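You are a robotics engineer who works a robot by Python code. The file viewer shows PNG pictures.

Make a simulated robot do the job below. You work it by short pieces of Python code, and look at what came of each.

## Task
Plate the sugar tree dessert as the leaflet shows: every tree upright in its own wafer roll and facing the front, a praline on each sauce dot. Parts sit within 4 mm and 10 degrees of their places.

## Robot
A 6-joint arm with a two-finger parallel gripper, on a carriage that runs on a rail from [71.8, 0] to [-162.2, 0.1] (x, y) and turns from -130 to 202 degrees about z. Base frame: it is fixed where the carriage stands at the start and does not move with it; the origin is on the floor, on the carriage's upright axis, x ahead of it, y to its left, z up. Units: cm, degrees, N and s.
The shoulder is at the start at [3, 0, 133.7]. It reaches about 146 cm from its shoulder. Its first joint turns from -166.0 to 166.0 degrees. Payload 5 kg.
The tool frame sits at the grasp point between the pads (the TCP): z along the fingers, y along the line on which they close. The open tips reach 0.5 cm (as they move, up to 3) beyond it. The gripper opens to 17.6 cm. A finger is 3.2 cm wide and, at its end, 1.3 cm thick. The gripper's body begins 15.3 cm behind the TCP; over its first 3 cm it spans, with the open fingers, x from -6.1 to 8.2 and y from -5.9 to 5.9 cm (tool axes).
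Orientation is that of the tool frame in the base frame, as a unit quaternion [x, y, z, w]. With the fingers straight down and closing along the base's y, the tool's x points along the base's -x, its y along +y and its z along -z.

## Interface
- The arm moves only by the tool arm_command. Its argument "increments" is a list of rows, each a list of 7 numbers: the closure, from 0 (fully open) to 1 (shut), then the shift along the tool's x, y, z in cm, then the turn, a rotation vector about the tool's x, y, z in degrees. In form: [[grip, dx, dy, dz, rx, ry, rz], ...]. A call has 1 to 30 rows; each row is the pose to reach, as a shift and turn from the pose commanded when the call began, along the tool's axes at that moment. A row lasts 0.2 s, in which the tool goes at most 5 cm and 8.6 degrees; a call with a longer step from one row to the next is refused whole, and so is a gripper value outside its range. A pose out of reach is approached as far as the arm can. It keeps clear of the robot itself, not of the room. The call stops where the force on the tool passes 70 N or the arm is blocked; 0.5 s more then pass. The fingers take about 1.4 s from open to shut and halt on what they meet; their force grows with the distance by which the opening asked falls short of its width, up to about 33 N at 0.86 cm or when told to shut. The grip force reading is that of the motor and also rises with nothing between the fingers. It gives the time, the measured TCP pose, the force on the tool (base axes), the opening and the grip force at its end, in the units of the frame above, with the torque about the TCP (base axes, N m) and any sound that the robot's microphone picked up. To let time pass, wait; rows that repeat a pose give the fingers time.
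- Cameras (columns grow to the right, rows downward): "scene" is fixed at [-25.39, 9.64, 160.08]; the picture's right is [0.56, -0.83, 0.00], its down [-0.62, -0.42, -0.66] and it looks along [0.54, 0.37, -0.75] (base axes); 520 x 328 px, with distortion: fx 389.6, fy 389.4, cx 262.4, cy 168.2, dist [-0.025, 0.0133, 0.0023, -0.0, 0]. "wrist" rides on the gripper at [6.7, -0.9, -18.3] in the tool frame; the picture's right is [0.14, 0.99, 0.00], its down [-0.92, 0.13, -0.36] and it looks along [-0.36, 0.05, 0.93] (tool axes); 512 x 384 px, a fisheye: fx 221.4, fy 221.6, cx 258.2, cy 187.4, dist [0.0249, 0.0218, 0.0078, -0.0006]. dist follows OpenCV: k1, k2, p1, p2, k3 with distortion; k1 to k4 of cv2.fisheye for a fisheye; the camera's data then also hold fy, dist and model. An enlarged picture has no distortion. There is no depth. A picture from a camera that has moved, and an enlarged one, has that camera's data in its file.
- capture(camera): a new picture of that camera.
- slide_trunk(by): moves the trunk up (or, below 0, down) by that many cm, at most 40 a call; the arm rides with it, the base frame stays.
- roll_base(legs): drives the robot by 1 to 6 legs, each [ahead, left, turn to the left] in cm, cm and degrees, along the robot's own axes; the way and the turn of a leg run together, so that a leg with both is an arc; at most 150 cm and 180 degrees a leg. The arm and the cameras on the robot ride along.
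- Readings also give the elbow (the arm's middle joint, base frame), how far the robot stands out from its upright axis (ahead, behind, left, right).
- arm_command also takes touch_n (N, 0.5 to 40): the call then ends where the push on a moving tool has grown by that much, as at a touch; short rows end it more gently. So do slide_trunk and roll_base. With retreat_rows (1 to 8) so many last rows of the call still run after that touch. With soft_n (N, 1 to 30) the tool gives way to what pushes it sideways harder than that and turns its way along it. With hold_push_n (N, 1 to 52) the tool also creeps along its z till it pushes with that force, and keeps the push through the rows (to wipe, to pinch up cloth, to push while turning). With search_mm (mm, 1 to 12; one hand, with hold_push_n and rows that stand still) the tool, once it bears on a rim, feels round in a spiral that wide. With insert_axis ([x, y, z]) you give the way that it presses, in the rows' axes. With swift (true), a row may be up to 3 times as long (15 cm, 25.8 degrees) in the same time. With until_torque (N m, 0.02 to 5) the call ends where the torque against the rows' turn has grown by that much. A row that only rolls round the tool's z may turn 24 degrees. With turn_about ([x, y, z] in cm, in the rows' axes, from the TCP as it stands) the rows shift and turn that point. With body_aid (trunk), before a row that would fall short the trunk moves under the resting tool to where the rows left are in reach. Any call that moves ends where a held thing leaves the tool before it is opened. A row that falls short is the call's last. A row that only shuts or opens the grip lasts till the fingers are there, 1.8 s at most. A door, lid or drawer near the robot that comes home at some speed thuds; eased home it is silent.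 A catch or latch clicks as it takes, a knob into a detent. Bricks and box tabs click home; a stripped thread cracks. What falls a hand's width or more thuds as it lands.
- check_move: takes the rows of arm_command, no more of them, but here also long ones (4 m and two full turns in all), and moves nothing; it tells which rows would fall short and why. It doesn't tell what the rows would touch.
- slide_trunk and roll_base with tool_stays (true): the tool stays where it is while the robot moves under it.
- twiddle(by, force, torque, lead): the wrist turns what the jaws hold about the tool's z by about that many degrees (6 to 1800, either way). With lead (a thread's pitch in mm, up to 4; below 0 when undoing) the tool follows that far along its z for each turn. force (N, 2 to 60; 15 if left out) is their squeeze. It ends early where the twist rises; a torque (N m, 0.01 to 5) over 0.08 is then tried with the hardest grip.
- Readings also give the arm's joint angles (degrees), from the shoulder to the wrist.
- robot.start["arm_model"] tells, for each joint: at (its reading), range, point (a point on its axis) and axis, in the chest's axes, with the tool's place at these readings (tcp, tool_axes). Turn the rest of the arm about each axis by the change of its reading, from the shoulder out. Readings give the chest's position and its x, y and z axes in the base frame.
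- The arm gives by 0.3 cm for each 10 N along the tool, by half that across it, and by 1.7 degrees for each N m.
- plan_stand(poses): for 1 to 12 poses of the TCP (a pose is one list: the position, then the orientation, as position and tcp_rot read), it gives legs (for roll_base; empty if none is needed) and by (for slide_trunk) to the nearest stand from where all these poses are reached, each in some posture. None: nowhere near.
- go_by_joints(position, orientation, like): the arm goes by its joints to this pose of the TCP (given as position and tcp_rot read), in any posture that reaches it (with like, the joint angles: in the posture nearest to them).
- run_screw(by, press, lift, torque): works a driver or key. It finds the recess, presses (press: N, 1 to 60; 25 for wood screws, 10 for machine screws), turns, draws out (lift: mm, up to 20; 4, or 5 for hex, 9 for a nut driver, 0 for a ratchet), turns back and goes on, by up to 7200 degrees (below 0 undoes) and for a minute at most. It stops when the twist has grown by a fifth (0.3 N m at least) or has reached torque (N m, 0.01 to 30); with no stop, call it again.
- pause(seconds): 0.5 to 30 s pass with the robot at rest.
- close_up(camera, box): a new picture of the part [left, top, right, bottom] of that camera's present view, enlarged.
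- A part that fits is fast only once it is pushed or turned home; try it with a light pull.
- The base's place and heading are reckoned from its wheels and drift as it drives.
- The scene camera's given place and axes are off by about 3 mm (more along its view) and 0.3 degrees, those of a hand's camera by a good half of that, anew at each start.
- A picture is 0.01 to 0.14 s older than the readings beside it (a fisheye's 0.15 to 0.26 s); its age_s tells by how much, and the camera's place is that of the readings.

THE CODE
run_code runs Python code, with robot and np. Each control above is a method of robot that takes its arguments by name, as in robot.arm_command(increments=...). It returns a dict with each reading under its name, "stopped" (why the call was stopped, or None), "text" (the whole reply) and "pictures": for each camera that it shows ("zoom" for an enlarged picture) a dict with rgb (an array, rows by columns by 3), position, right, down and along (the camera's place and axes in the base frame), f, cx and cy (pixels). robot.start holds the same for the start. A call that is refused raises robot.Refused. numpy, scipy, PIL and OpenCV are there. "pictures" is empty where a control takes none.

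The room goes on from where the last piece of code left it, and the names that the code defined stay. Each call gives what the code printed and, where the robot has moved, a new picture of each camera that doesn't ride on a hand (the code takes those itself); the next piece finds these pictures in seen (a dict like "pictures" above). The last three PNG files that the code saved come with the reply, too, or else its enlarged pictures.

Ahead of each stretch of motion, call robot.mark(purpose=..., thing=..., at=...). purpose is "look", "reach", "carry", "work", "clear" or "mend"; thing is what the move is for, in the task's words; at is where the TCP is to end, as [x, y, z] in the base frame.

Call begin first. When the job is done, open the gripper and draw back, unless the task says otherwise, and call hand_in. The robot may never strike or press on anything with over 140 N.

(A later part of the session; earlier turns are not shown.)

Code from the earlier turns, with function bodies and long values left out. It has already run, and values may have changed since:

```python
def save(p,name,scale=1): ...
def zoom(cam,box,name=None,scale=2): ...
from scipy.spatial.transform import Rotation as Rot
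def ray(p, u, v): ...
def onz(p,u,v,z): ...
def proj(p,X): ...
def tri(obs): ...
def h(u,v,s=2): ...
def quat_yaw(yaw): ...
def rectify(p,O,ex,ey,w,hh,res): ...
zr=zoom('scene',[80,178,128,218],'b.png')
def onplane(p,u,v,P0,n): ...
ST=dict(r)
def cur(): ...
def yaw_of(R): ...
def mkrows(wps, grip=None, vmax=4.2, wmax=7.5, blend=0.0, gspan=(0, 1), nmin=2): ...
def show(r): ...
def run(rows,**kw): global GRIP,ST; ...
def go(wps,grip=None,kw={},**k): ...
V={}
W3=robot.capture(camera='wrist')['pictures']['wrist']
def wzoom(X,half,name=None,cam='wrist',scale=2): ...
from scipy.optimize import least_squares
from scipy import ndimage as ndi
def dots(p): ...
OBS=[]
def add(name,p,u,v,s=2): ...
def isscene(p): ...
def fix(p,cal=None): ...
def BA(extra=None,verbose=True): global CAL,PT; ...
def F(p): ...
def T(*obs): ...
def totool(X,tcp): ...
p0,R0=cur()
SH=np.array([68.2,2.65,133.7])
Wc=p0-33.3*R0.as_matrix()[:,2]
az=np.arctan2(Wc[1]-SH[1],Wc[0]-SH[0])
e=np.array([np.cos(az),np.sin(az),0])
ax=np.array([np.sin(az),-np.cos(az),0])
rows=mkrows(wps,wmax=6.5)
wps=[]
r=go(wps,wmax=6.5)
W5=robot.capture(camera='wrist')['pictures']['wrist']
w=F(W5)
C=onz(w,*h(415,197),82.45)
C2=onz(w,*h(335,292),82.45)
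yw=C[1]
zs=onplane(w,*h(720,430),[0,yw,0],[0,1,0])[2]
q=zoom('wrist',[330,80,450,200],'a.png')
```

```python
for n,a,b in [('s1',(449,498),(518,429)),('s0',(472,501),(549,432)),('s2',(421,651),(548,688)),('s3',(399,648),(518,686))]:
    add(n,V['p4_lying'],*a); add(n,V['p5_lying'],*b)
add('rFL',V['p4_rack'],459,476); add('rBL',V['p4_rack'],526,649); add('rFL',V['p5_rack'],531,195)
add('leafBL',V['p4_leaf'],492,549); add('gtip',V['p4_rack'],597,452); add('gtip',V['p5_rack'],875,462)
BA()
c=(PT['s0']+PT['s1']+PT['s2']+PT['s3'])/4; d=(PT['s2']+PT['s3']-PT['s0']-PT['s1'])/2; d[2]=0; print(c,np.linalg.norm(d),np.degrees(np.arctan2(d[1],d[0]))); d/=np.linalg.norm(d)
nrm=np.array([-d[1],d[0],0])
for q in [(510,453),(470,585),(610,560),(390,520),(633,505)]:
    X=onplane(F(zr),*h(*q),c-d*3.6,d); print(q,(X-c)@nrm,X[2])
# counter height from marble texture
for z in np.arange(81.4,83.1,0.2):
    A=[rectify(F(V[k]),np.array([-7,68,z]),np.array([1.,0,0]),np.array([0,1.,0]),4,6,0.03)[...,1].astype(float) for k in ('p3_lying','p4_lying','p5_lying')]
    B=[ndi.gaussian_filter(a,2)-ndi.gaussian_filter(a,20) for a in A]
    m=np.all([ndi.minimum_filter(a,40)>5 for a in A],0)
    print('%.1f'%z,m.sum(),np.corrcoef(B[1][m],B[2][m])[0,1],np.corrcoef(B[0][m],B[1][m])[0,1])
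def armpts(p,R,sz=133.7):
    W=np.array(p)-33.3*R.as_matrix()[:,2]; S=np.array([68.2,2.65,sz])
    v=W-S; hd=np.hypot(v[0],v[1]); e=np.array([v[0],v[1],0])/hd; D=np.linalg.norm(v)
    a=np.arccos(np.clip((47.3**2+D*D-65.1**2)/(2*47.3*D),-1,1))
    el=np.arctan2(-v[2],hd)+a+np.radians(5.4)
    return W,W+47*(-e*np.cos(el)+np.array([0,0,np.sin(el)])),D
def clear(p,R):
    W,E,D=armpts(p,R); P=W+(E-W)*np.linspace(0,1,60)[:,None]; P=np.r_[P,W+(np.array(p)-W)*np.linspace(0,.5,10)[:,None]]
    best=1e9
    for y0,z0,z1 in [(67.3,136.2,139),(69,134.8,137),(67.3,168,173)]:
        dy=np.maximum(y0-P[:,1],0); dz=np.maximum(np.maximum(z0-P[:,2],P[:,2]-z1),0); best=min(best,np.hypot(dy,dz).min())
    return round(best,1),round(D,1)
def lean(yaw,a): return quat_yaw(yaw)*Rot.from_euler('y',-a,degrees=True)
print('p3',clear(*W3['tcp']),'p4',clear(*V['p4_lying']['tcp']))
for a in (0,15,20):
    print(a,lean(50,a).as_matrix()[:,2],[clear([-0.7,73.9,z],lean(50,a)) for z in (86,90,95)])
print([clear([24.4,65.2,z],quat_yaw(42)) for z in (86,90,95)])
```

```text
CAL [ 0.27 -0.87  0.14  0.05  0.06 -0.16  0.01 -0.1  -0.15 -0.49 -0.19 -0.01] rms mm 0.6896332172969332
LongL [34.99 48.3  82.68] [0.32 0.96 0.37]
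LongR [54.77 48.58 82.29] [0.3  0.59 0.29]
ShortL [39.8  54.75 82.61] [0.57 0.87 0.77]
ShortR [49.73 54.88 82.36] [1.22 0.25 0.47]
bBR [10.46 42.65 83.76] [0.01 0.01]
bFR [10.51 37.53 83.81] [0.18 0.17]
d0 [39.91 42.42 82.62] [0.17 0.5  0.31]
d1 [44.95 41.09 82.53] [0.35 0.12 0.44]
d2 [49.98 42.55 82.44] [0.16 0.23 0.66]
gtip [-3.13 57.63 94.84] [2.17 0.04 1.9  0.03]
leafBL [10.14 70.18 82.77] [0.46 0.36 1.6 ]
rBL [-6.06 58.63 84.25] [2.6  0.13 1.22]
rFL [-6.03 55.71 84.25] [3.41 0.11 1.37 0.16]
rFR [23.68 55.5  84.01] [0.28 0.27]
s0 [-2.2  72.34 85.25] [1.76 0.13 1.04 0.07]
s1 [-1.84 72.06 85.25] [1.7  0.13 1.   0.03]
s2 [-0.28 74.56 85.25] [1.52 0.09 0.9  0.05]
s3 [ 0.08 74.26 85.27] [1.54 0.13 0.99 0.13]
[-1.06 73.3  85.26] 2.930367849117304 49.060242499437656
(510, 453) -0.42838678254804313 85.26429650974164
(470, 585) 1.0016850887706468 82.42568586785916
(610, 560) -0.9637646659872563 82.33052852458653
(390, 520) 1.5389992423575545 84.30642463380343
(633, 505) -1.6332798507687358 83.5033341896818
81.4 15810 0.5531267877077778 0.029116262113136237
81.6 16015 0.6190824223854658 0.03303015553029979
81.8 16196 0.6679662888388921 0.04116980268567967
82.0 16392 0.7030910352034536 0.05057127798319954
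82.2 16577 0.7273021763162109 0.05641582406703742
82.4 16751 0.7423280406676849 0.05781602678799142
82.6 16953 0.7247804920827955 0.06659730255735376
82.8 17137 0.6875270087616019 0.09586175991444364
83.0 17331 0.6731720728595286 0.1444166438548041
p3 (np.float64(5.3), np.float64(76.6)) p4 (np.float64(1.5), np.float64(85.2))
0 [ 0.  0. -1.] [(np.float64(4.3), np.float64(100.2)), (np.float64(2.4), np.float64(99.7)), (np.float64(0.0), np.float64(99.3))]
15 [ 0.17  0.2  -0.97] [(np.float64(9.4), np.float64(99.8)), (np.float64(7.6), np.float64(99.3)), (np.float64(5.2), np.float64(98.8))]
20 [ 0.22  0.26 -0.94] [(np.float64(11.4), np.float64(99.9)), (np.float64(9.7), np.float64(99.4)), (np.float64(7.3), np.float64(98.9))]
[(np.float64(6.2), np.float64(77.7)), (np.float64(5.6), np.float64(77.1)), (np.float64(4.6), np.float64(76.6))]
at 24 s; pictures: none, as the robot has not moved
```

```python
def stopkey(p): return tuple(np.round(p['position'],2))
def BA2(use=None,sp=0.1,sr=0.15,verbose=True):
    ob=[o for o in OBS if use is None or isscene(o[1]) or stopkey(o[1]) in use]
    names=sorted({o[0] for o in ob if sum(oo[0]==o[0] for oo in ob)>1}); ob=[o for o in ob if o[0] in names]
    keys=list(dict.fromkeys(stopkey(o[1]) for o in ob if not isscene(o[1])))
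    X0=np.array([tri([(o[1],o[2],o[3]) for o in ob if o[0]==n])[0] for n in names])
    nk=len(keys)
    def cam(p,x):
        q=fix(p,x[:12])
        if not isscene(p):
            e=x[12+6*keys.index(stopkey(p)):][:6]; Rr=Rot.from_rotvec(e[3:],degrees=True)
            q['position']=q['position']+e[:3]
            for k in ('right','down','along'): q[k]=Rr.apply(q[k])
        return q
    def res(x):
        X=x[12+6*nk:].reshape(-1,3); out=[]; cache={}
        for n,p,u,v in ob:
            if id(p) not in cache: cache[id(p)]=cam(p,x)
            q=cache[id(p)]; P=X[names.index(n)]; dist=(P-q['position'])@q['along']
            out+=list((proj(q,P)[0]-[u,v])/q['f']*dist/0.02)
        cal=x[:12]; E=x[12:12+6*nk].reshape(-1,6)
        out+=list(cal[:3]/0.17)+list(cal[3:6]/0.17)+list(cal[6:9]/0.5)+list(cal[9:12]/0.4)+list(E[:,:3].ravel()/sp)+list(E[:,3:].ravel()/sr)
        return np.array(out)
    s=least_squares(res,np.r_[np.zeros(12+6*nk),X0.ravel()])
    rr=res(s.x)[:2*len(ob)].reshape(-1,2)*0.2
    print('CAL',s.x[:12],'rms mm',np.sqrt((rr**2).mean()),'cost',s.cost)
    for i,k in enumerate(keys): print('  stop',np.array(k),s.x[12+6*i:18+6*i])
    P=dict(zip(names,s.x[12+6*nk:].reshape(-1,3)))
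    if verbose:
        for n in names: print(n,P[n],np.array([np.linalg.norm(e) for e,o in zip(rr,ob) if o[0]==n]))
    return s.x[:12],P
c_,P_=BA2()
```

```text
CAL [ 0.12 -0.03  0.14 -0.12 -0.03 -0.1  -0.23  0.03 -0.06  0.08 -0.19 -0.38] rms mm 0.09161814877864032 cost 18.01886274537224
  stop [ 48.91  59.53 122.44] [ 0.01 -0.1  -0.08 -0.    0.   -0.06]
  stop [ 16.46  56.04 121.37] [-0.02  0.13 -0.06 -0.   -0.21 -0.  ]
  stop [  8.78  60.76 119.08] [ 0.01 -0.06  0.07 -0.02  0.04  0.14]
  stop [ 21.97  45.9  126.19] [ 0.01  0.02  0.06  0.08  0.09 -0.01]
LongL [35.64 49.04 83.08] [0.11 0.17 0.08]
LongR [55.26 49.35 83.05] [0.11 0.17 0.14]
ShortL [40.44 55.47 83.09] [0.06 0.16 0.11]
ShortR [50.23 55.62 83.08] [0.19 0.04 0.23]
bBR [11.15 43.36 83.65] [0.09 0.09]
bFR [11.19 38.21 83.72] [0. 0.]
d0 [40.54 43.19 83.08] [0.04 0.04 0.08]
d1 [45.56 41.88 83.07] [0.21 0.19 0.03]
d2 [50.54 43.35 83.08] [0.09 0.01 0.1 ]
gtip [-2.71 58.31 94.69] [0.16 0.1  0.08 0.05]
leafBL [10.81 71.14 82.52] [0.11 0.11 0.12]
rBL [-5.58 59.28 84.08] [0.18 0.09 0.2 ]
rFL [-5.56 56.33 84.15] [0.32 0.3  0.21 0.07]
rFR [24.43 56.33 84.06] [0.24 0.25]
s0 [-1.72 73.22 84.99] [0.07 0.03 0.08 0.04]
s1 [-1.36 72.94 84.99] [0.02 0.04 0.03 0.02]
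s2 [ 0.22 75.51 84.97] [0.07 0.02 0.04 0.05]
s3 [ 0.58 75.2  84.98] [0.06 0.09 0.17 0.05]
at 24 s; pictures: none, as the robot has not moved
```

```python
CAL=c_.copy(); PT=dict(P_)
AM=robot.start['arm_model']
CH_p=np.array([69.5,-0.1,133.72]); CH_R=Rot.from_euler('z',114.92,degrees=True)
def FK(q):
    p=np.array(AM['tcp'],float); R=Rot.from_matrix(np.array(AM['tool_axes']).T)
    for i in range(6,-1,-1):
        a=np.array(AM['axis'][i],float)
        if np.linalg.norm(a)<0.5: continue
        Q=Rot.from_rotvec(a/np.linalg.norm(a)*(q[i]-AM['at'][i]),degrees=True); c=np.array(AM['point'][i])
        p=c+Q.apply(p-c); R=Q*R
    return CH_p+CH_R.apply(p),CH_R*R
def IK(p,R,q0):
    idx=[0,1,3,4,5,6]
    def f(x):
        q=np.zeros(7); q[idx]=x; pp,RR=FK(q); return np.r_[pp-p,(RR*R.inv()).as_rotvec(degrees=True)]
    s=least_squares(f,np.array(q0)[idx]); q=np.zeros(7); q[idx]=s.x; return q
q5=np.array(ST['joint angles']); print(FK(q5)[0],ST['position'])
Rg=lean(49.7,20); zt=Rg.as_matrix()[:,2]
roll_c=np.array([-0.57,74.22,83.4])
tipc=np.array([roll_c[0],roll_c[1],82.95])+np.array([zt[0],zt[1],0])*0.48
Pg=tipc-3.0*zt; Ppre=Pg+[0,0,4.5]
print('grasp',Pg)
qpre=IK(Ppre,Rg,[-16,60,0,70,0,40,80]); print(qpre)
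Rm=Rot.from_rotvec(ax*12,degrees=True)*quat_yaw(50.5)
qm=IK(np.array([6,66.5,97.5]),Rm,[-16,50,0,90,0,20,80]); print(qm)
qm[4]=0
wps=[FK(q5+(qm-q5)*s) for s in np.linspace(0,1,7)[1:]]+[FK(qm+(qpre-qm)*s) for s in np.linspace(0,1,4)[1:]]
wps[-1]=(Ppre,Rg)
for p,R in wps:
    tp=p+3*R.as_matrix()[:,2]
    print(p,'tip',tp,'leaf gap %.1f'%(70.9+0.58*(tp[2]-82.5)-tp[1]),clear(p,R))
rows=mkrows(wps,wmax=6.5,grip=0.72); print(len(rows),robot.check_move(increments=rows)['text'])
```

```text
[ 15.12  63.48 120.87] [15.23, 63.51, 120.76]
grasp [-1.13 73.56 85.77]
[-26.02  69.86   0.    65.49 -27.19  48.45 110.14]
[-19.59  53.61   0.    96.57  -2.25  17.87  86.07]
[ 12.34  65.47 114.92] tip [ 10.64  67.35 113.32] leaf gap 21.4 (np.float64(17.4), np.float64(56.0))
[ 10.08  66.76 109.68] tip [  8.56  68.42 107.69] leaf gap 17.1 (np.float64(17.4), np.float64(61.6))
[  8.32  67.42 105.23] tip [  7.03  68.81 102.91] leaf gap 13.9 (np.float64(15.8), np.float64(67.2))
[  7.04  67.5  101.68] tip [ 6.01 68.6  99.09] leaf gap 11.9 (np.float64(13.1), np.float64(72.5))
[ 6.19 67.07 99.08] tip [ 5.44 67.85 96.28] leaf gap 11.0 (np.float64(10.3), np.float64(77.5))
[ 5.72 66.21 97.5 ] tip [ 5.28 66.66 94.56] leaf gap 11.2 (np.float64(7.9), np.float64(82.3))
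[ 2.59 67.97 94.26] tip [ 2.48 68.38 91.29] leaf gap 7.6 (np.float64(7.4), np.float64(88.7))
[ 0.45 70.49 91.74] tip [ 0.72 71.02 88.8 ] leaf gap 3.5 (np.float64(8.1), np.float64(94.5))
[-1.13 73.56 90.27] tip [-0.46 74.35 87.45] leaf gap -0.6 (np.float64(9.8), np.float64(99.5))
15 every row is in reach
at 24 s; pictures: scene
```

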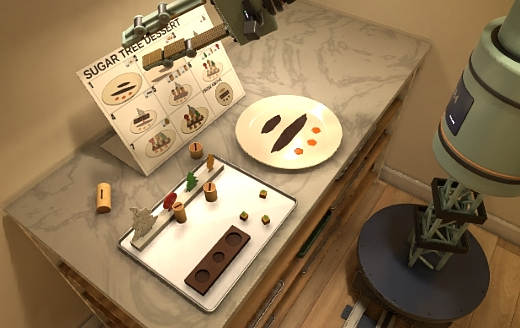

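```python
robot.mark(purpose='reach',thing='lying wafer roll',at=[float(x) for x in Pg])
r=run(rows)
p,R=cur(); print((R*Rg.inv()).as_rotvec(degrees=True),p-Ppre)
V['p6_lying']=wzoom([-0.57,74.22,85.5],55,'a.png')
V['p6_s']=wzoom([-0.57,74.22,86.5],40,'b.png',cam='scene')
```

```text
t 27.0 pos [-1.37, 73.46, 90.26] yaw 49.33 tilt [13.04 14.33] F [0.9, 0.6, -0.5] T [0.02, -0.07, -0.02] w 4.96 gf 0.1 j [-26.1, 70.2, 0.0, 64.4, -26.3, 49.8, 109.5] trunk [-30.4, 4.6] stopped None
  > joints allow a turn about the tool's z of: [60.0, -280.0]
[-0.57 -0.29 -0.37] [-0.24 -0.1  -0.01]
at 27 s; pictures: scene, a.png, b.png
```

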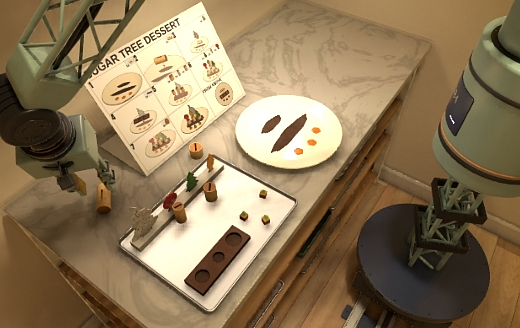

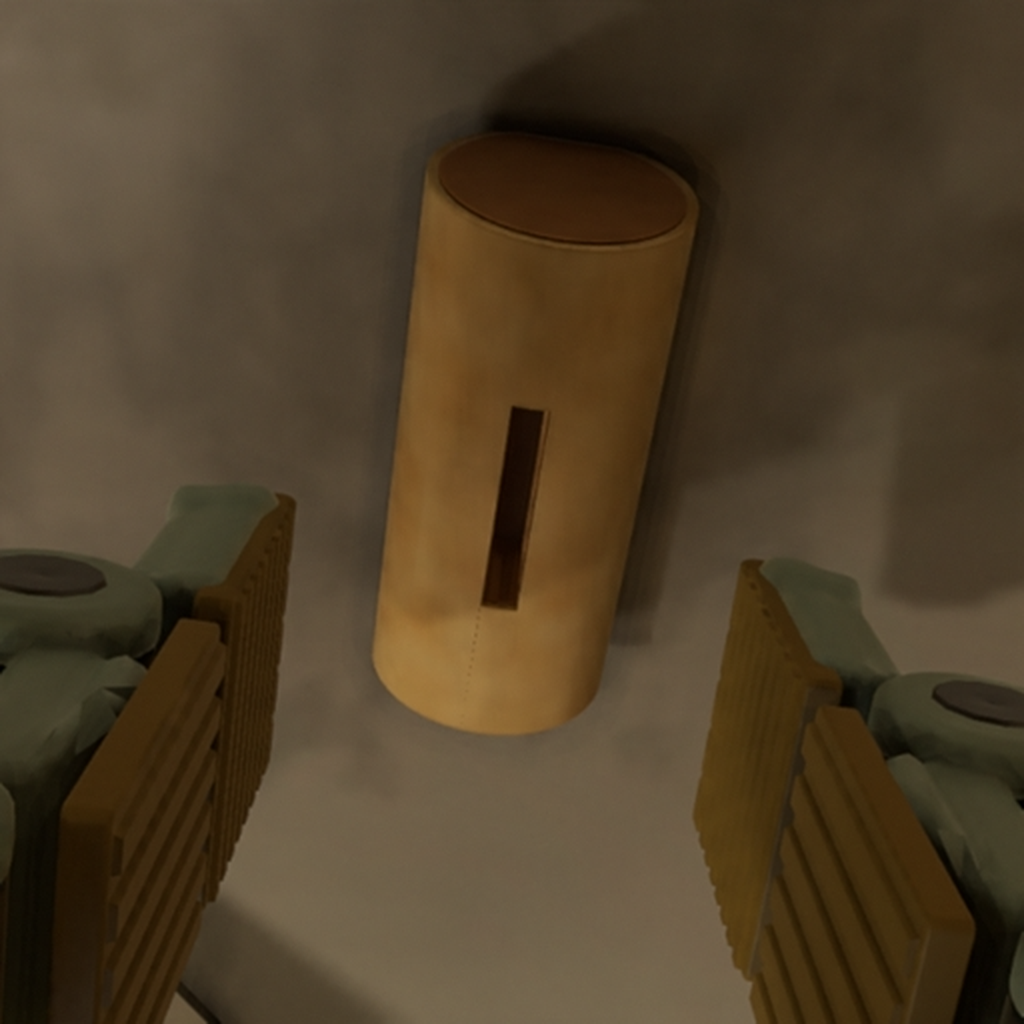

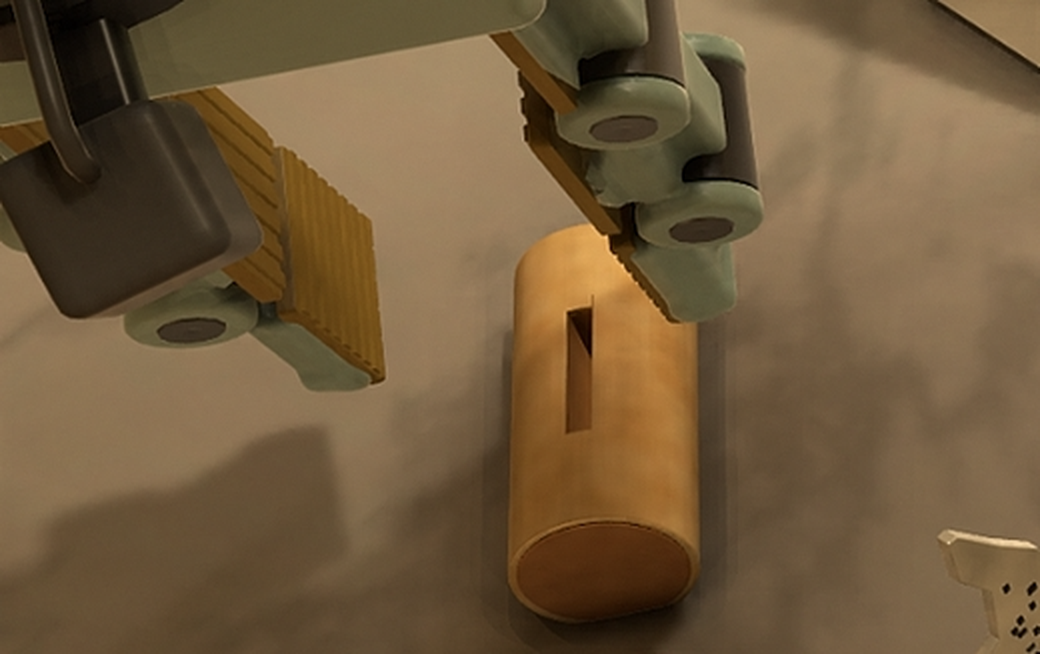

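```python
w=F(V['p6_lying']); tc=w['tcp']
S=[onz(w,*h(*q),85.0) for q in [(550,410),(512,406),(517,609),(481,605)]]
print(np.array(S),np.mean(S,0),np.linalg.norm(S[0]-S[2]),np.linalg.norm(S[1]-S[3]),np.degrees(np.arctan2(*(S[2]+S[3]-S[0]-S[1])[[1,0]])))
def intool(p,u,v,axis,val):
    w=F(p); tc=p['tcp']; o=totool(w['position'],tc); d=tc[1].inv().apply(ray(w,*h(u,v))); return o+d*(val-o[axis])/d[axis]
for q in [(296,500),(741,566),(693,815)]: print(intool(V['p6_lying'],*q,2,3.0))
for q in [(50,574),(985,701)]: print(intool(V['p6_lying'],*q,0,1.6))
for a,b in [((985,701),(191,330)),((50,574),(702,229)),((741,566),(386,378))]:
    X,e=T((V['p6_lying'],*a),(V['p6_s'],*b)); print(totool(X,tc),e)
for a,b in [((550,410),(566,433)),((512,406),(591,429))]:
    print(T((V['p6_lying'],*a),(V['p6_s'],*b)))
```

```text
[[-1.76 73.36 85.  ]
 [-1.4  73.08 85.  ]
 [ 0.2  75.64 85.  ]
 [ 0.57 75.35 85.  ]] [-0.59 74.35 85.  ] 3.0055964722233335 3.0021333808770603 49.222169848481784
[ 1.04 -2.48  3.  ]
[0.99 2.61 3.  ]
[-2.12  2.6   3.  ]
[ 1.6  -4.01 -2.64]
[ 1.6   4.   -2.68]
[ 1.18  4.48 -1.32] [0.069, 0.069]
[ 1.34 -4.18 -1.76] [0.028, 0.028]
[1.04 2.65 2.99] [0.062, 0.062]
(array([-1.6 , 73.54, 84.63]), [0.017, 0.017])
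(array([-1.25, 73.26, 84.6 ]), [0.002, 0.002])
at 27 s; pictures: none, as the robot has not moved
```

```python
a=onz(w,*h(420,230),83.45); b=onz(w,*h(692,262),83.45); dia=abs((a-b)@np.array([-np.sin(np.radians(49.2)),np.cos(np.radians(49.2)),0])); print('dia',dia)
def G(wd): return float(np.clip(1-wd/17.62,0,1))
def grip_to(wd,n=1):
    return run([[G(wd),0,0,0,0,0,0]]*n)
Rg=lean(49.3,20); zt=Rg.as_matrix()[:,2]
tipc=np.array([-0.55,74.31,82.95])+np.array([zt[0],zt[1],0])*0.48
Pg=tipc-3.0*zt
r=go([(Pg,Rg)],grip=G(4.2),vmax=1.5,kw=dict(touch_n=8))
if not r['stopped']:
    r=grip_to(dia-0.28,2)
V['p7']=wzoom([-0.57,74.22,84.5],55,'a.png')
V['p7_s']=wzoom([-0.57,74.22,84.5],40,'b.png',cam='scene')
```

```text
dia 3.321389910396449
t 29.3 pos [-1.02, 73.83, 85.99] yaw 49.74 tilt [12.54 15.62] F [0.0, 0.3, 0.1] T [0.02, -0.01, -0.02] w 4.15 gf 0.1 j [-26.1, 72.8, 0.0, 64.5, -28.8, 46.4, 112.1] trunk [-30.4, 4.6] stopped None
  > joints allow a turn about the tool's z of: [60.0, -280.0]
t 30.1 pos [-1.02, 73.85, 86.0] yaw 49.75 tilt [12.44 15.57] F [0.8, -0.1, 0.5] T [0.01, 0.0, -0.01] w 3.3 gf 6.8 j [-26.1, 72.7, 0.0, 64.5, -28.8, 46.4, 112.1] trunk [-30.4, 4.6] stopped None
  > mean force: [0.3, 0.2, 0.36]
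  > joints allow a turn about the tool's z of: [60.0, -280.0]
at 30 s; pictures: scene, a.png, b.png
```

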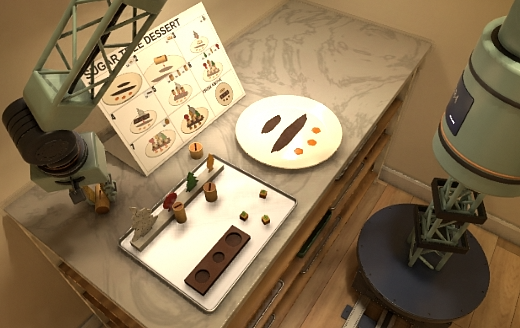

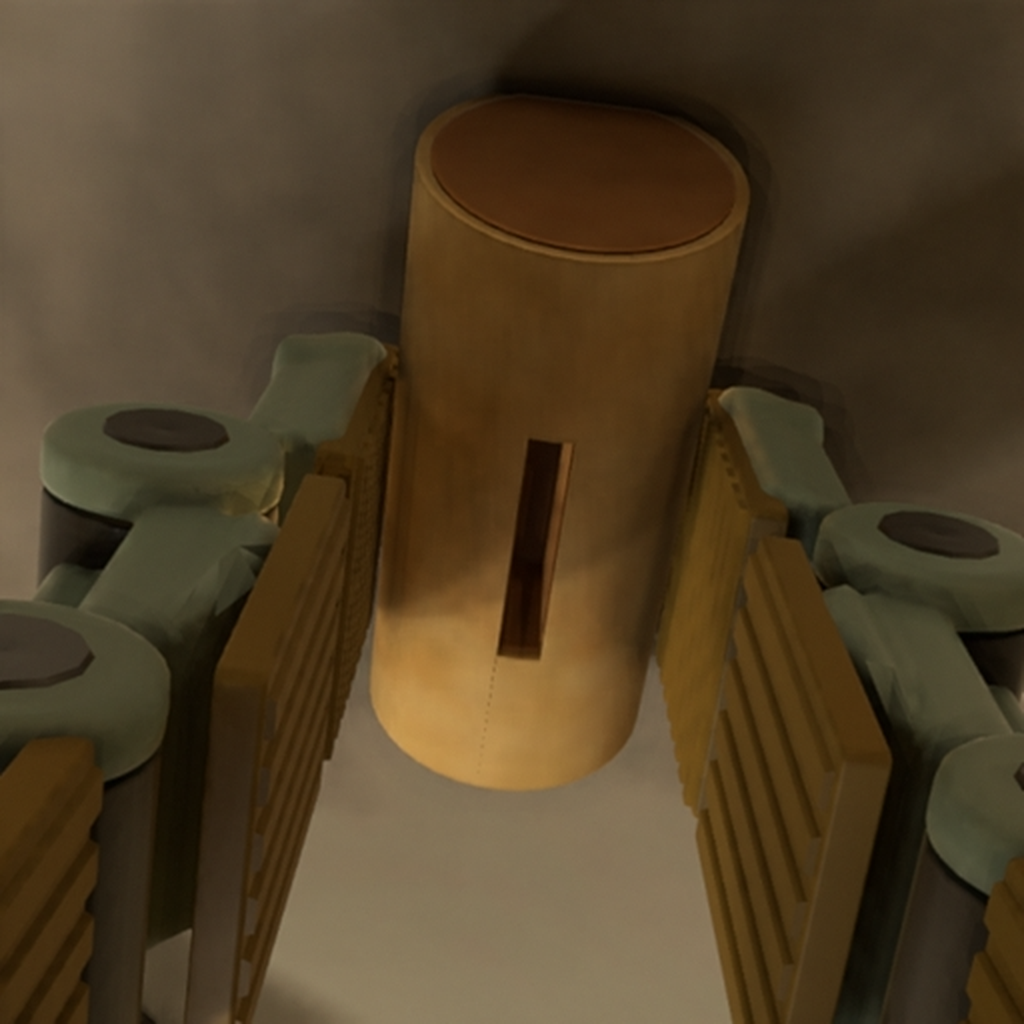

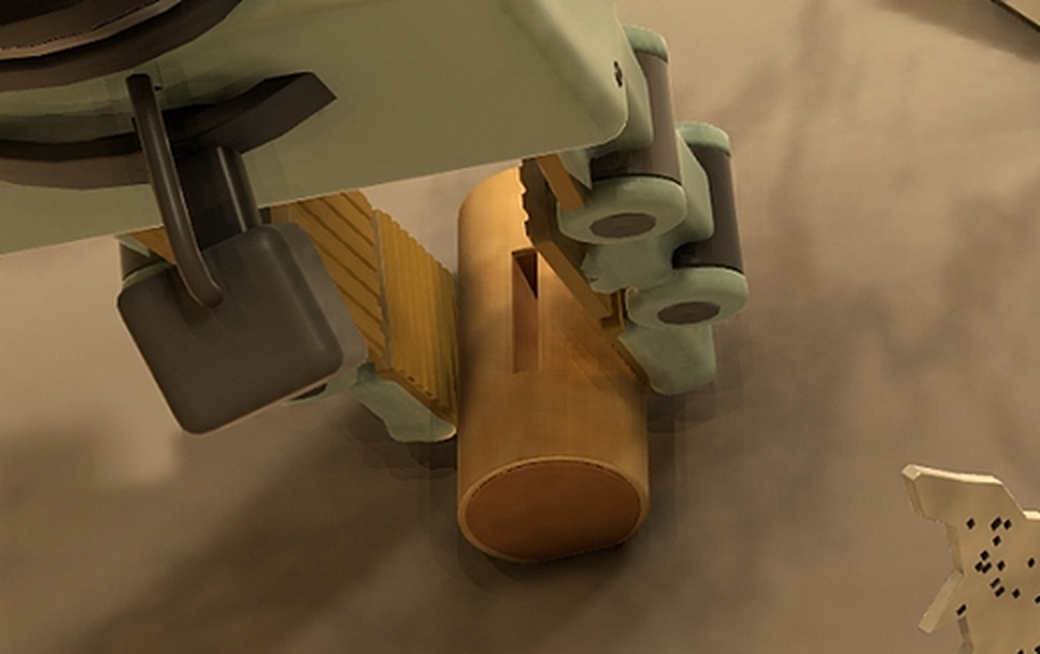

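```python
w=F(V['p7']); tc=w['tcp']
S=np.array([onz(w,*h(*q),85.0) for q in [(574,443),(529,439),(540,659),(497,656)]])
sc=S.mean(0); sy=np.degrees(np.arctan2(*(S[2]+S[3]-S[0]-S[1])[[1,0]])); print(sc,sy,np.linalg.norm(S[0]-S[2]))
PYAW=0.8
pe=np.array([np.cos(np.radians(PYAW)),np.sin(np.radians(PYAW)),0]); pn=np.array([-pe[1],pe[0],0])
DM=(PT['d0']+PT['d2'])/2
ROLL_T=DM+pn*11.98; BAR_T=DM+pn*5.62; print(ROLL_T,BAR_T)
def place_pose(tc,obj,objyaw,tgt,tgtyaw):
    Q=Rot.from_euler('z',tgtyaw-objyaw,degrees=True)
    return np.array(tgt)+Q.apply(tc[0]-obj),Q*tc[1]
Pp,Rp=place_pose(tc,sc,sy,[ROLL_T[0],ROLL_T[1],83.08+2.87],PYAW); print(Pp,yaw_of(Rp))
wps=[(tc[0]+[0,0,3.5],tc[1]),([7,66.5,91.5],lean(42,20)),([29,63.5,91.5],lean(15,20)),(Pp+[-1,0.5,4.2],Rp),(Pp+[0,0,1.8],Rp)]
print([clear(*x) for x in wps])
rows=mkrows(wps,blend=3,vmax=3.6); print(len(rows),robot.check_move(increments=rows)['text'])
robot.mark(purpose='carry',thing='lying wafer roll',at=[float(x) for x in Pp])
r=run(rows)
V['p8']=wzoom(ROLL_T+[0,-4,1],85,'a.png')
V['p8_s']=wzoom(ROLL_T+[0,-2,2],42,'b.png',cam='scene')
```

```text
[-0.8  74.48 85.  ] 50.445833510584606 2.987382825378569
[45.37 55.25 83.08] [45.46 48.89 83.08]
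[44.75 55.01 86.95] 0.10286734001754921
[(np.float64(10.2), np.float64(99.4)), (np.float64(12.9), np.float64(90.2)), (np.float64(10.0), np.float64(77.4)), (np.float64(13.2), np.float64(64.7)), (np.float64(13.3), np.float64(64.2))]
18 every row is in reach
t 34.3 pos [44.61, 54.96, 89.06] yaw -0.29 tilt [19.86 -0.38] F [0.7, 1.1, -0.6] T [-0.02, 0.0, -0.06] w 3.3 gf 7.2 j [-8.9, 55.4, 0.0, 121.4, -48.7, 22.3, 172.2] trunk [-30.4, 4.6] stopped None
  > joints allow a turn about the tool's z of: [0.0, -350.0]
at 34 s; pictures: scene, a.png, b.png
```

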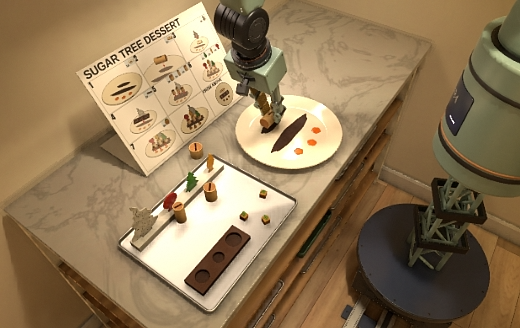

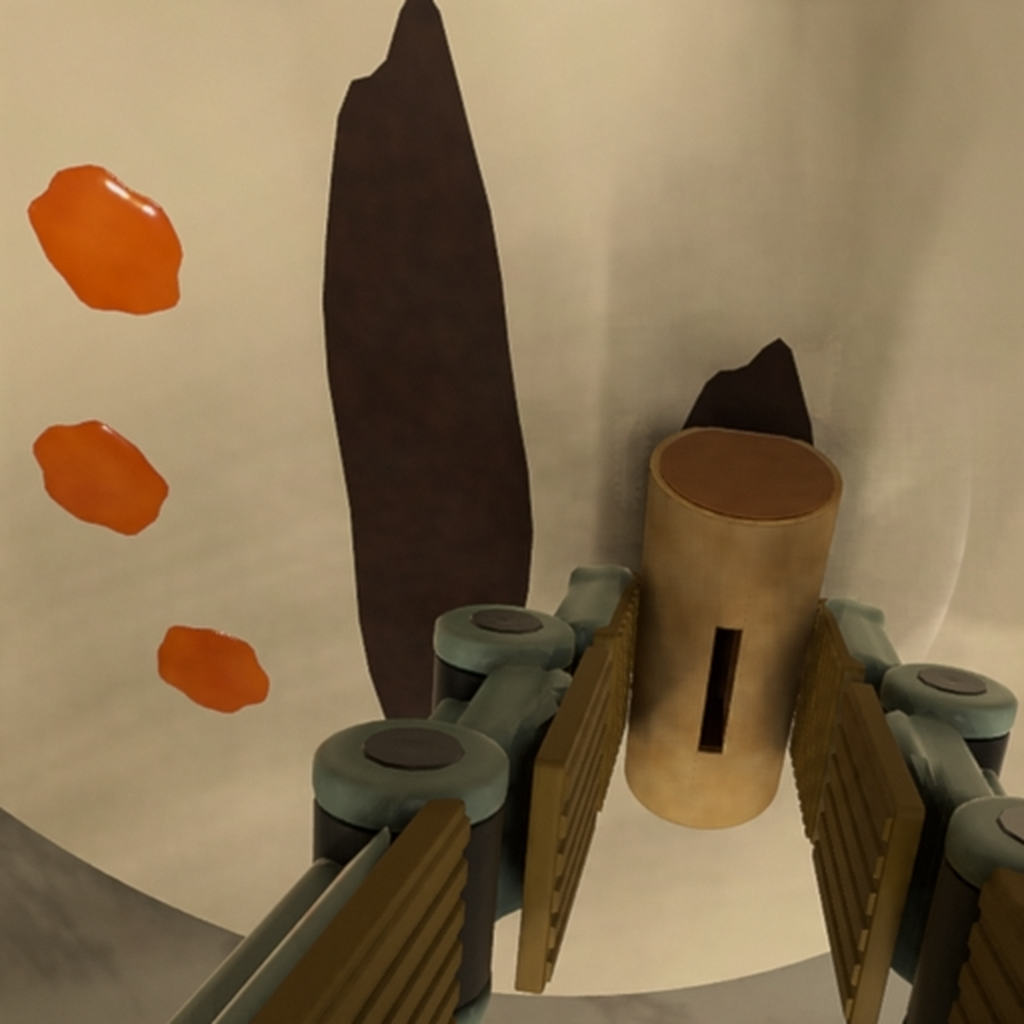

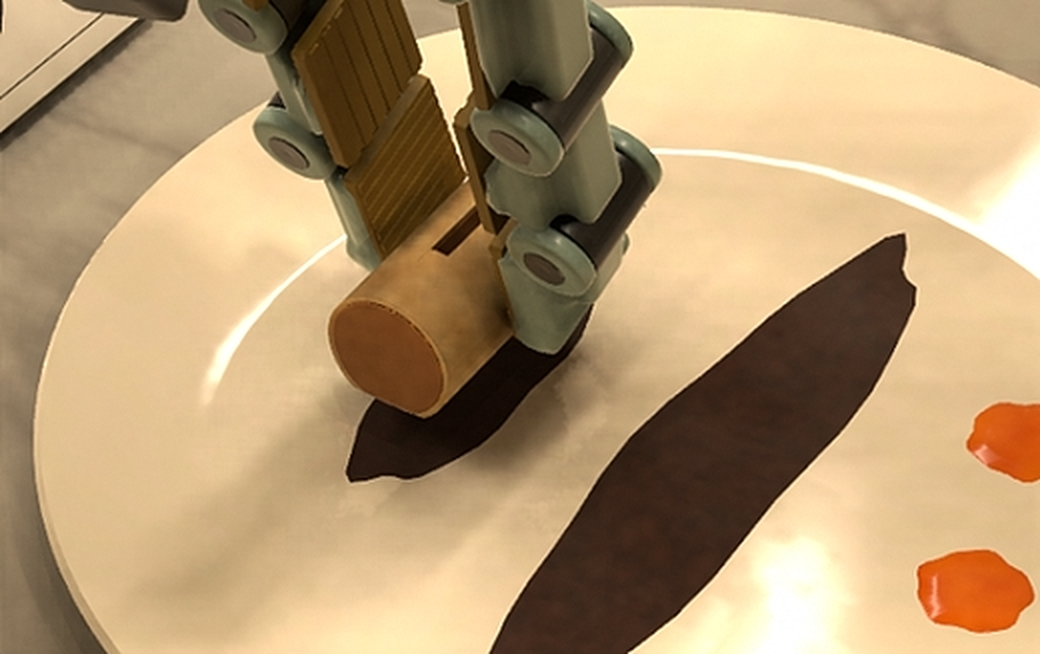

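```python
def dots(p,minpx=300):
    a=p['rgb'].astype(float); m=(a[...,0]>130)&(a[...,2]<0.35*a[...,0])&(a[...,1]<0.56*a[...,0])
    m=ndi.binary_fill_holes(ndi.binary_closing(m,iterations=2)); lab,n=ndi.label(m); out={}
    w=fix(p)
    for i in range(1,n+1):
        ys,xs=np.nonzero(lab==i)
        if len(xs)<minpx or xs.min()<3 or ys.min()<3 or xs.max()>a.shape[1]-4 or ys.max()>a.shape[0]-4: continue
        D=((xs-w['cx'])/w['f'])[:,None]*w['right']+((ys-w['cy'])/w['f'])[:,None]*w['down']+w['along']
        t=(83.08-w['position'][2])/D[:,2]; P=w['position']+D*t[:,None]
        c=(P*(t**3)[:,None]).sum(0)/(t**3).sum()
        for k in ('d0','d1','d2'):
            if np.linalg.norm(c-PT[k])<1: out[k]=proj(w,c)[0]
    return out
w=F(V['p8']); tc8=w['tcp']
dd=dots(V['p8'])
for k,q in dd.items(): print(k,onz(w,*q,83.08)-PT[k]); add(k,V['p8'],*q,s=1)
print('ShortL',onz(w,*h(779,339),83.08)-PT['ShortL']); add('ShortL',V['p8'],779,339)
zs=85+tc8[0][2]-tc[0][2]
S=np.array([onz(w,*h(*q),zs) for q in [(742,630),(716,628),(723,753),(698,751)]])
print(S.mean(0),np.degrees(np.arctan2(*(S[2]+S[3]-S[0]-S[1])[[1,0]])),np.linalg.norm(S[0]-S[2]))
print(T((V['p8'],742,630),(V['p8_s'],432,247)),T((V['p8'],716,628),(V['p8_s'],444,254)))
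for yw_ in (0.1,1.5,3):
    q=IK(Pp,lean(yw_,20),ST['joint angles']); print(yw_,q)
print(IK(tc8[0],tc8[1],ST['joint angles']))
c_,P_=BA2(verbose=False)
```

```text
d0 [ 0.18 -0.3   0.  ]
d1 [ 0.2  -0.3   0.01]
d2 [ 0.21 -0.28  0.  ]
ShortL [ 0.18 -0.22 -0.01]
[45.18 54.99 88.06] 0.6293728216909281 2.9229611629680687
(array([43.4 , 55.2 , 88.33]), [0.092, 0.092]) (array([43.28, 54.77, 88.46]), [0.132, 0.132])
0.1 [ -8.74  57.2    0.   121.13 -52.78  20.98 176.09]
1.5 [ -8.88  57.17   0.   121.42 -54.56  20.79 176.64]
3 [ -9.02  57.14   0.   121.74 -56.5   20.6  177.27]
[ -8.86  55.31   0.   121.32 -48.34  22.38 171.85]
CAL [ 0.15 -0.16  0.06 -0.11 -0.06 -0.09 -0.22  0.09 -0.16  0.07 -0.14 -0.4 ] rms mm 0.09016079167330175 cost 19.322452377860987
  stop [ 48.91  59.53 122.44] [ 0.02 -0.11 -0.07 -0.03  0.   -0.05]
  stop [ 16.46  56.04 121.37] [-0.    0.12 -0.06 -0.02 -0.22 -0.  ]
  stop [  8.78  60.76 119.08] [ 0.03 -0.08  0.06 -0.04  0.03  0.14]
  stop [ 21.97  45.9  126.19] [ 0.01  0.02  0.09  0.07  0.08 -0.03]
  stop [ 31.96  54.11 103.82] [-0.05  0.05 -0.02  0.04 -0.01  0.  ]
at 34 s; pictures: none, as the robot has not moved
```

```python
for a in (20,18,17,16,15):
    print(a,IK(Pp+[0,0,0.1],lean(0.3,a),ST['joint angles']))
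for dz in (-4,-6,-10,-20,-30):
    print(dz,IK(Pp+[0,0,-dz],lean(0.3,20),ST['joint angles']))
print(robot.check_move(increments=mkrows([(Pp,Rp)]))['text'])
for nm,p,yw_ in [('bar pick',[3,40.8,84],90),('bar place',[45.5,48.9,85],90),('grey',[-1.7,57.8,93],0),('grey up',[-1.7,57.8,99],0),('thin',[3,52.5,88],-15),('d2',[50.5,43.4,86.5],90),('d2 up',[50.5,43.4,90],90),('green up',[51,49,95],0)]:
    print(nm,IK(np.array(p,float),quat_yaw(yw_),[-10,50,0,110,0,20,120-yw_]),IK(np.array(p,float)+[0,0,8],quat_yaw(yw_),[-10,50,0,110,0,20,120-yw_]))
```

```text
20 [ -8.76  57.1    0.   121.2  -52.9   20.99 176.03]
18 [ -7.91  56.67   0.   122.07 -54.32  18.71 176.69]
17 [ -7.48  56.47   0.   122.49 -55.13  17.58 177.1 ]
16 [ -7.04  56.29   0.   122.91 -56.02  16.44 177.58]
15 [ -6.6   56.11   0.   123.32 -57.    15.31 178.15]
-4 [ -8.76  53.43   0.   122.26 -47.87  22.66 170.61]
-6 [ -8.76  51.55   0.   122.68 -45.39  23.66 167.91]
-10 [ -8.76  47.8    0.   123.29 -40.76  25.95 162.81]
-20 [ -8.76  38.69   0.   123.39 -31.38  33.27 152.06]
-30 [ -8.76  30.29   0.   121.46 -25.07  42.39 144.09]
would fall short: row 2, 3 (row 2: joint 6 at its end (1 is at the shoulder); short by 1.2 cm and 2.0 degrees; another posture of the arm reaches the last pose; with body_aid the robot looks for a place from which the rows are in reach)
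bar pick [-34.74  60.78   0.   104.01  -0.01  15.22  59.67] [-34.74  54.26   0.   105.87  -0.01  19.88  59.67]
bar place [ -1.24  57.08   0.   134.97   0.02 -12.04  26.14] [ -1.24  48.32   0.   137.09   0.04  -5.4   26.12]
grey [-26.81  59.98   0.    85.17  -0.    34.86 141.73] [-26.81  54.65   0.    85.69  -0.    39.67 141.73]
grey up [-26.81  55.94   0.    85.67  -0.    38.39 141.73] [-26.81  50.95   0.    85.28  -0.    43.78 141.73]
thin [-27.68  60.05   0.    95.48  -0.01  24.47 157.6 ] [-27.68  54.09   0.    96.74  -0.01  29.18 157.6 ]
d2 [  1.42  56.93   0.   143.78   0.01 -20.71  23.49] [  1.42  47.09   0.   145.88   0.02 -12.97  23.48]
d2 up [  1.42  52.71   0.   144.9    0.01 -17.6   23.49] [  1.42  42.62   0.   146.28   0.03  -8.9   23.47]
green up [  4.54  46.06   0.   139.92   0.04  -5.98 110.35] [  4.54  36.8    0.   140.2   -0.07   3.01 110.45]
at 34 s; pictures: scene
```

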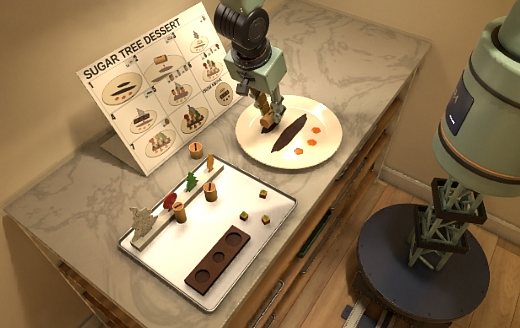

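```python
L=[('bar pick',[3,40.8,84],90),('bar place',[45.5,48.9,85],90),('grey',[-1.7,57.8,93],0),('grey up',[-1.7,57.8,100],0),('grey pl',[45.4,55.2,100],0),('fat',[24.4,65.3,86],42),('d2',[50.5,43.4,86.5],90),('d2 up',[50.5,43.4,92],90),('fat pl',[51,49,87],0),('green up',[51,49,97],0)]
for dz in (-18,-24,-29):
    print(dz)
    for nm,p,yw_ in L:
        print('  ',nm,IK(np.array(p,float)-[0,0,dz],quat_yaw(yw_),[-10,50,0,110,0,20,120-yw_]))
```

```text
-18
   bar pick [-34.74  46.5    0.   106.51  -0.01  27.    59.66]
   bar place [ -1.24  37.19   0.   137.66  -0.04   5.16  26.2 ]
   grey [-26.81  48.65   0.    84.62  -0.    46.74 141.73]
   grey up [-26.81  44.98   0.    82.71  -0.    52.32 141.73]
   grey pl [  1.45  24.83   0.   127.32  -0.01  27.86 113.48]
   fat [-10.04  45.47   0.   105.13  -0.01  29.41  82.97]
   d2 [  1.42  34.27   0.   146.13   0.52  -0.39  22.98]
   d2 up [  1.42  27.36   0.   145.12  -0.03   7.53  23.52]
   fat pl [  4.54  34.51   0.   140.02  -0.04   5.47 110.42]
   green up [  4.54  23.63   0.   137.71  -0.01  18.66 110.39]
-24
   bar pick [-34.74  42.14   0.   105.99  -0.01  31.87  59.66]
   bar place [ -1.24  30.71   0.   136.87  -0.01  12.43  26.17]
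   grey [-26.81  45.47   0.    83.04  -0.    51.49 141.73]
   grey up [-26.81  42.23   0.    80.3   -0.    57.48 141.72]
   grey pl [  1.45  20.11   0.   124.75  -0.    35.15 113.48]
   fat [-10.04  41.25   0.   104.39  -0.    34.36  82.97]
   d2 [  1.42  26.74   0.   144.99  -0.02   8.27  23.52]
   d2 up [  1.42  20.27   0.   143.15  -0.01  16.59  23.51]
   fat pl [  4.54  27.84   0.   138.92  -0.01  13.25 110.4 ]
   green up [  4.54  17.8    0.   135.25  -0.01  26.95 110.39]
-29
   bar pick [-34.74  38.73   0.   105.05  -0.    36.23  59.66]
   bar place [ -1.24  25.58   0.   135.58  -0.01  18.84  26.17]
   grey [-26.81  43.1    0.    81.18  -0.    55.72 141.72]
   grey up [-26.81  40.27   0.    77.71  -0.    62.04 141.72]
   grey pl [  1.45  16.63   0.   122.09  -0.    41.29 113.47]
   fat [-10.04  37.97   0.   103.26  -0.    38.77  82.97]
   d2 [  1.42  20.84   0.   143.34  -0.01  15.83  23.51]
   d2 up [  1.42  14.89   0.   140.86  -0.01  24.25  23.5 ]
   fat pl [  4.54  22.62   0.   137.36  -0.01  20.03 110.39]
   green up [  4.54  13.48   0.   132.64  -0.    33.88 110.39]
at 34 s; pictures: none, as the robot has not moved
```

```python
robot.mark(purpose='carry',thing='lying wafer roll',at=[float(x) for x in Pp])
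r=robot.slide_trunk(by=-29,tool_stays=True,touch_n=6); ST=dict(r); show(r); print(r['chest position'],r['elbow'])
CH_p=np.array([69.5,-0.1,133.72-29])
V['p9']=wzoom(ROLL_T+[0,-4,1],85,'a.png')
V['p9_s']=wzoom(ROLL_T+[0,-2,2],42,'b.png',cam='scene')
```

```text
t 34.8 pos [44.61, 54.95, 89.05] yaw -0.29 tilt [19.86 -0.38] F [-0.4, -0.5, -0.4] T [-0.01, -0.03, -0.01] w 3.3 gf 6.8 j [-8.9, 55.4, 0.0, 121.4, -48.8, 22.3, 172.3] trunk [-30.4, 4.6] stopped None
  > out of reach, approached as far as the arm can: row 1
[69.52, -0.08, 133.68] [37.03, 49.12, 167.09]
at 35 s; pictures: scene, a.png, b.png
```

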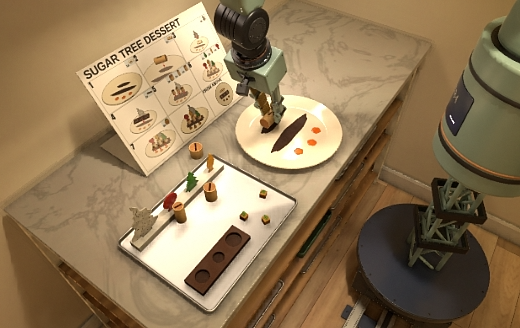

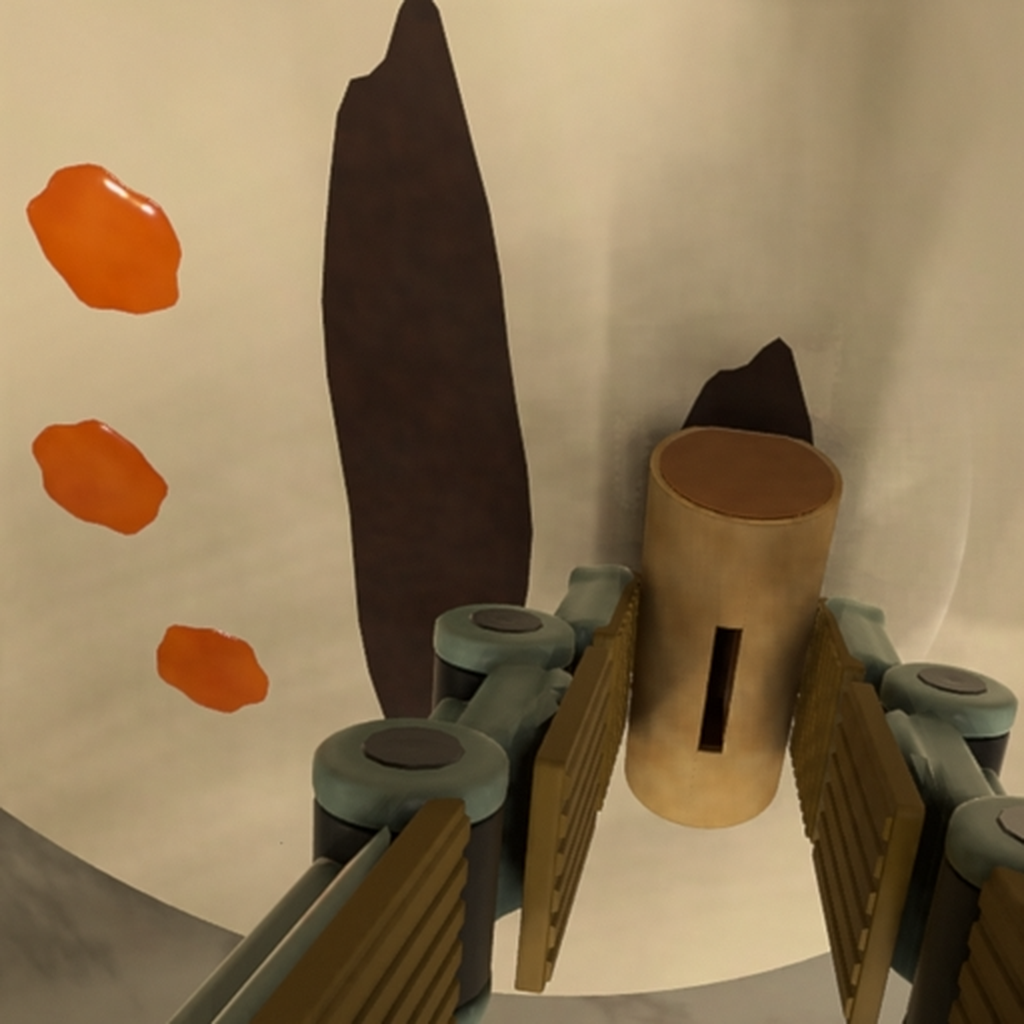

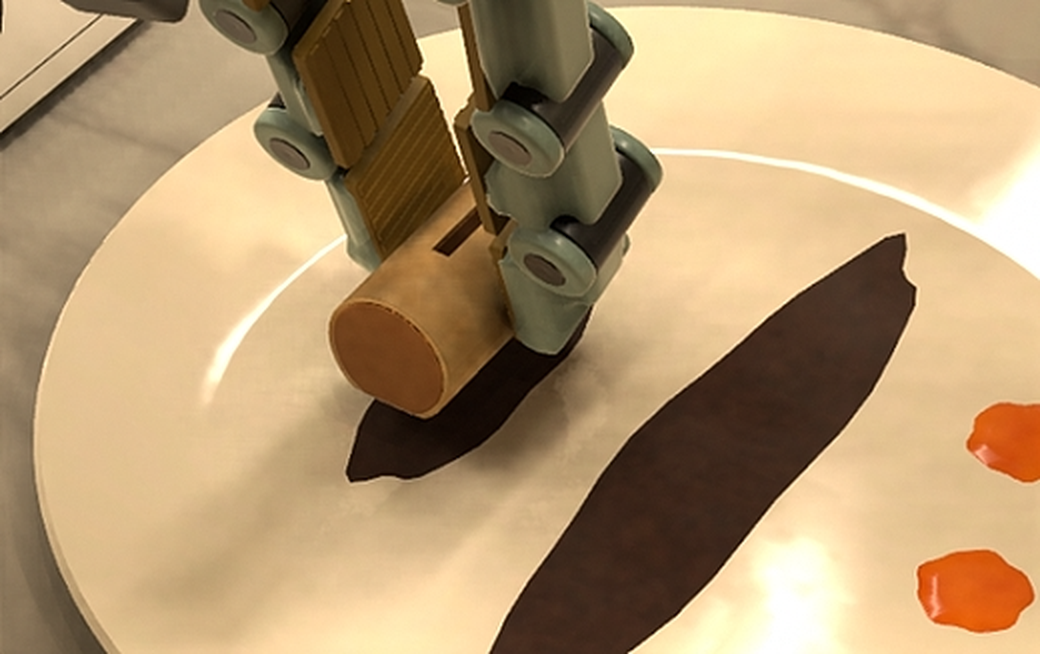

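```python
def camxy(p,u,v): u,v=h(u,v); return np.array([(u-p['cx'])/p['f'],(v-p['cy'])/p['f']])*20
for a,b in zip([(574,443),(529,439),(540,659),(497,656),(985,701)],[(742,630),(716,628),(723,753),(698,751)]):
    print(camxy(V['p7'],*a),camxy(V['p8'],*b))
p,R=cur()
CH_p=np.array([69.5,-0.1,133.72])
print(IK(p+[0.3,0,2],Rp,ST['joint angles']))
r=go([(p+[0.3,0,2],Rp)],vmax=2)
r=robot.slide_trunk(by=-29,tool_stays=True,touch_n=6); ST=dict(r); show(r); print(r['chest position'],r['elbow'])
CH_p=np.array([69.5,-0.1,133.72-(30.4+r['trunk travel left (down, up)'][0])])
V['p9']=wzoom(ROLL_T+[0,-4,1],85,'a.png')
V['p9_s']=wzoom(ROLL_T+[0,-2,2],42,'b.png',cam='scene')
```

```text
[ 0.3 -1.6] [ 0.3  -1.58]
[-0.16 -1.65] [-0.16 -1.62]
[-0.05  0.59] [-0.04  0.59]
[-0.49  0.56] [-0.48  0.55]
[ -8.96  53.36   0.   122.61 -49.62  22.76 172.88]
t 36.1 pos [44.69, 55.06, 90.94] yaw 0.25 tilt [20.07  0.15] F [-0.6, 0.9, -0.9] T [-0.04, -0.08, 0.0] w 3.3 gf 6.4 j [-9.0, 53.5, 0.0, 122.3, -48.4, 23.0, 171.4] trunk [-30.4, 4.6] stopped None
  > joints allow a turn about the tool's z of: [0.0, -340.0]
t 54.8 pos [44.92, 54.92, 90.94] yaw 0.33 tilt [19.86  0.6 ] F [0.5, 0.3, -0.7] T [0.03, -0.04, -0.03] w 3.3 gf 6.9 j [-9.0, 27.8, 0.0, 121.0, -24.5, 45.0, 143.2] trunk [-1.4, 33.6] stopped None
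[69.47, -0.02, 104.72] [49.02, 30.98, 160.13]
at 55 s; pictures: scene, a.png, b.png
```

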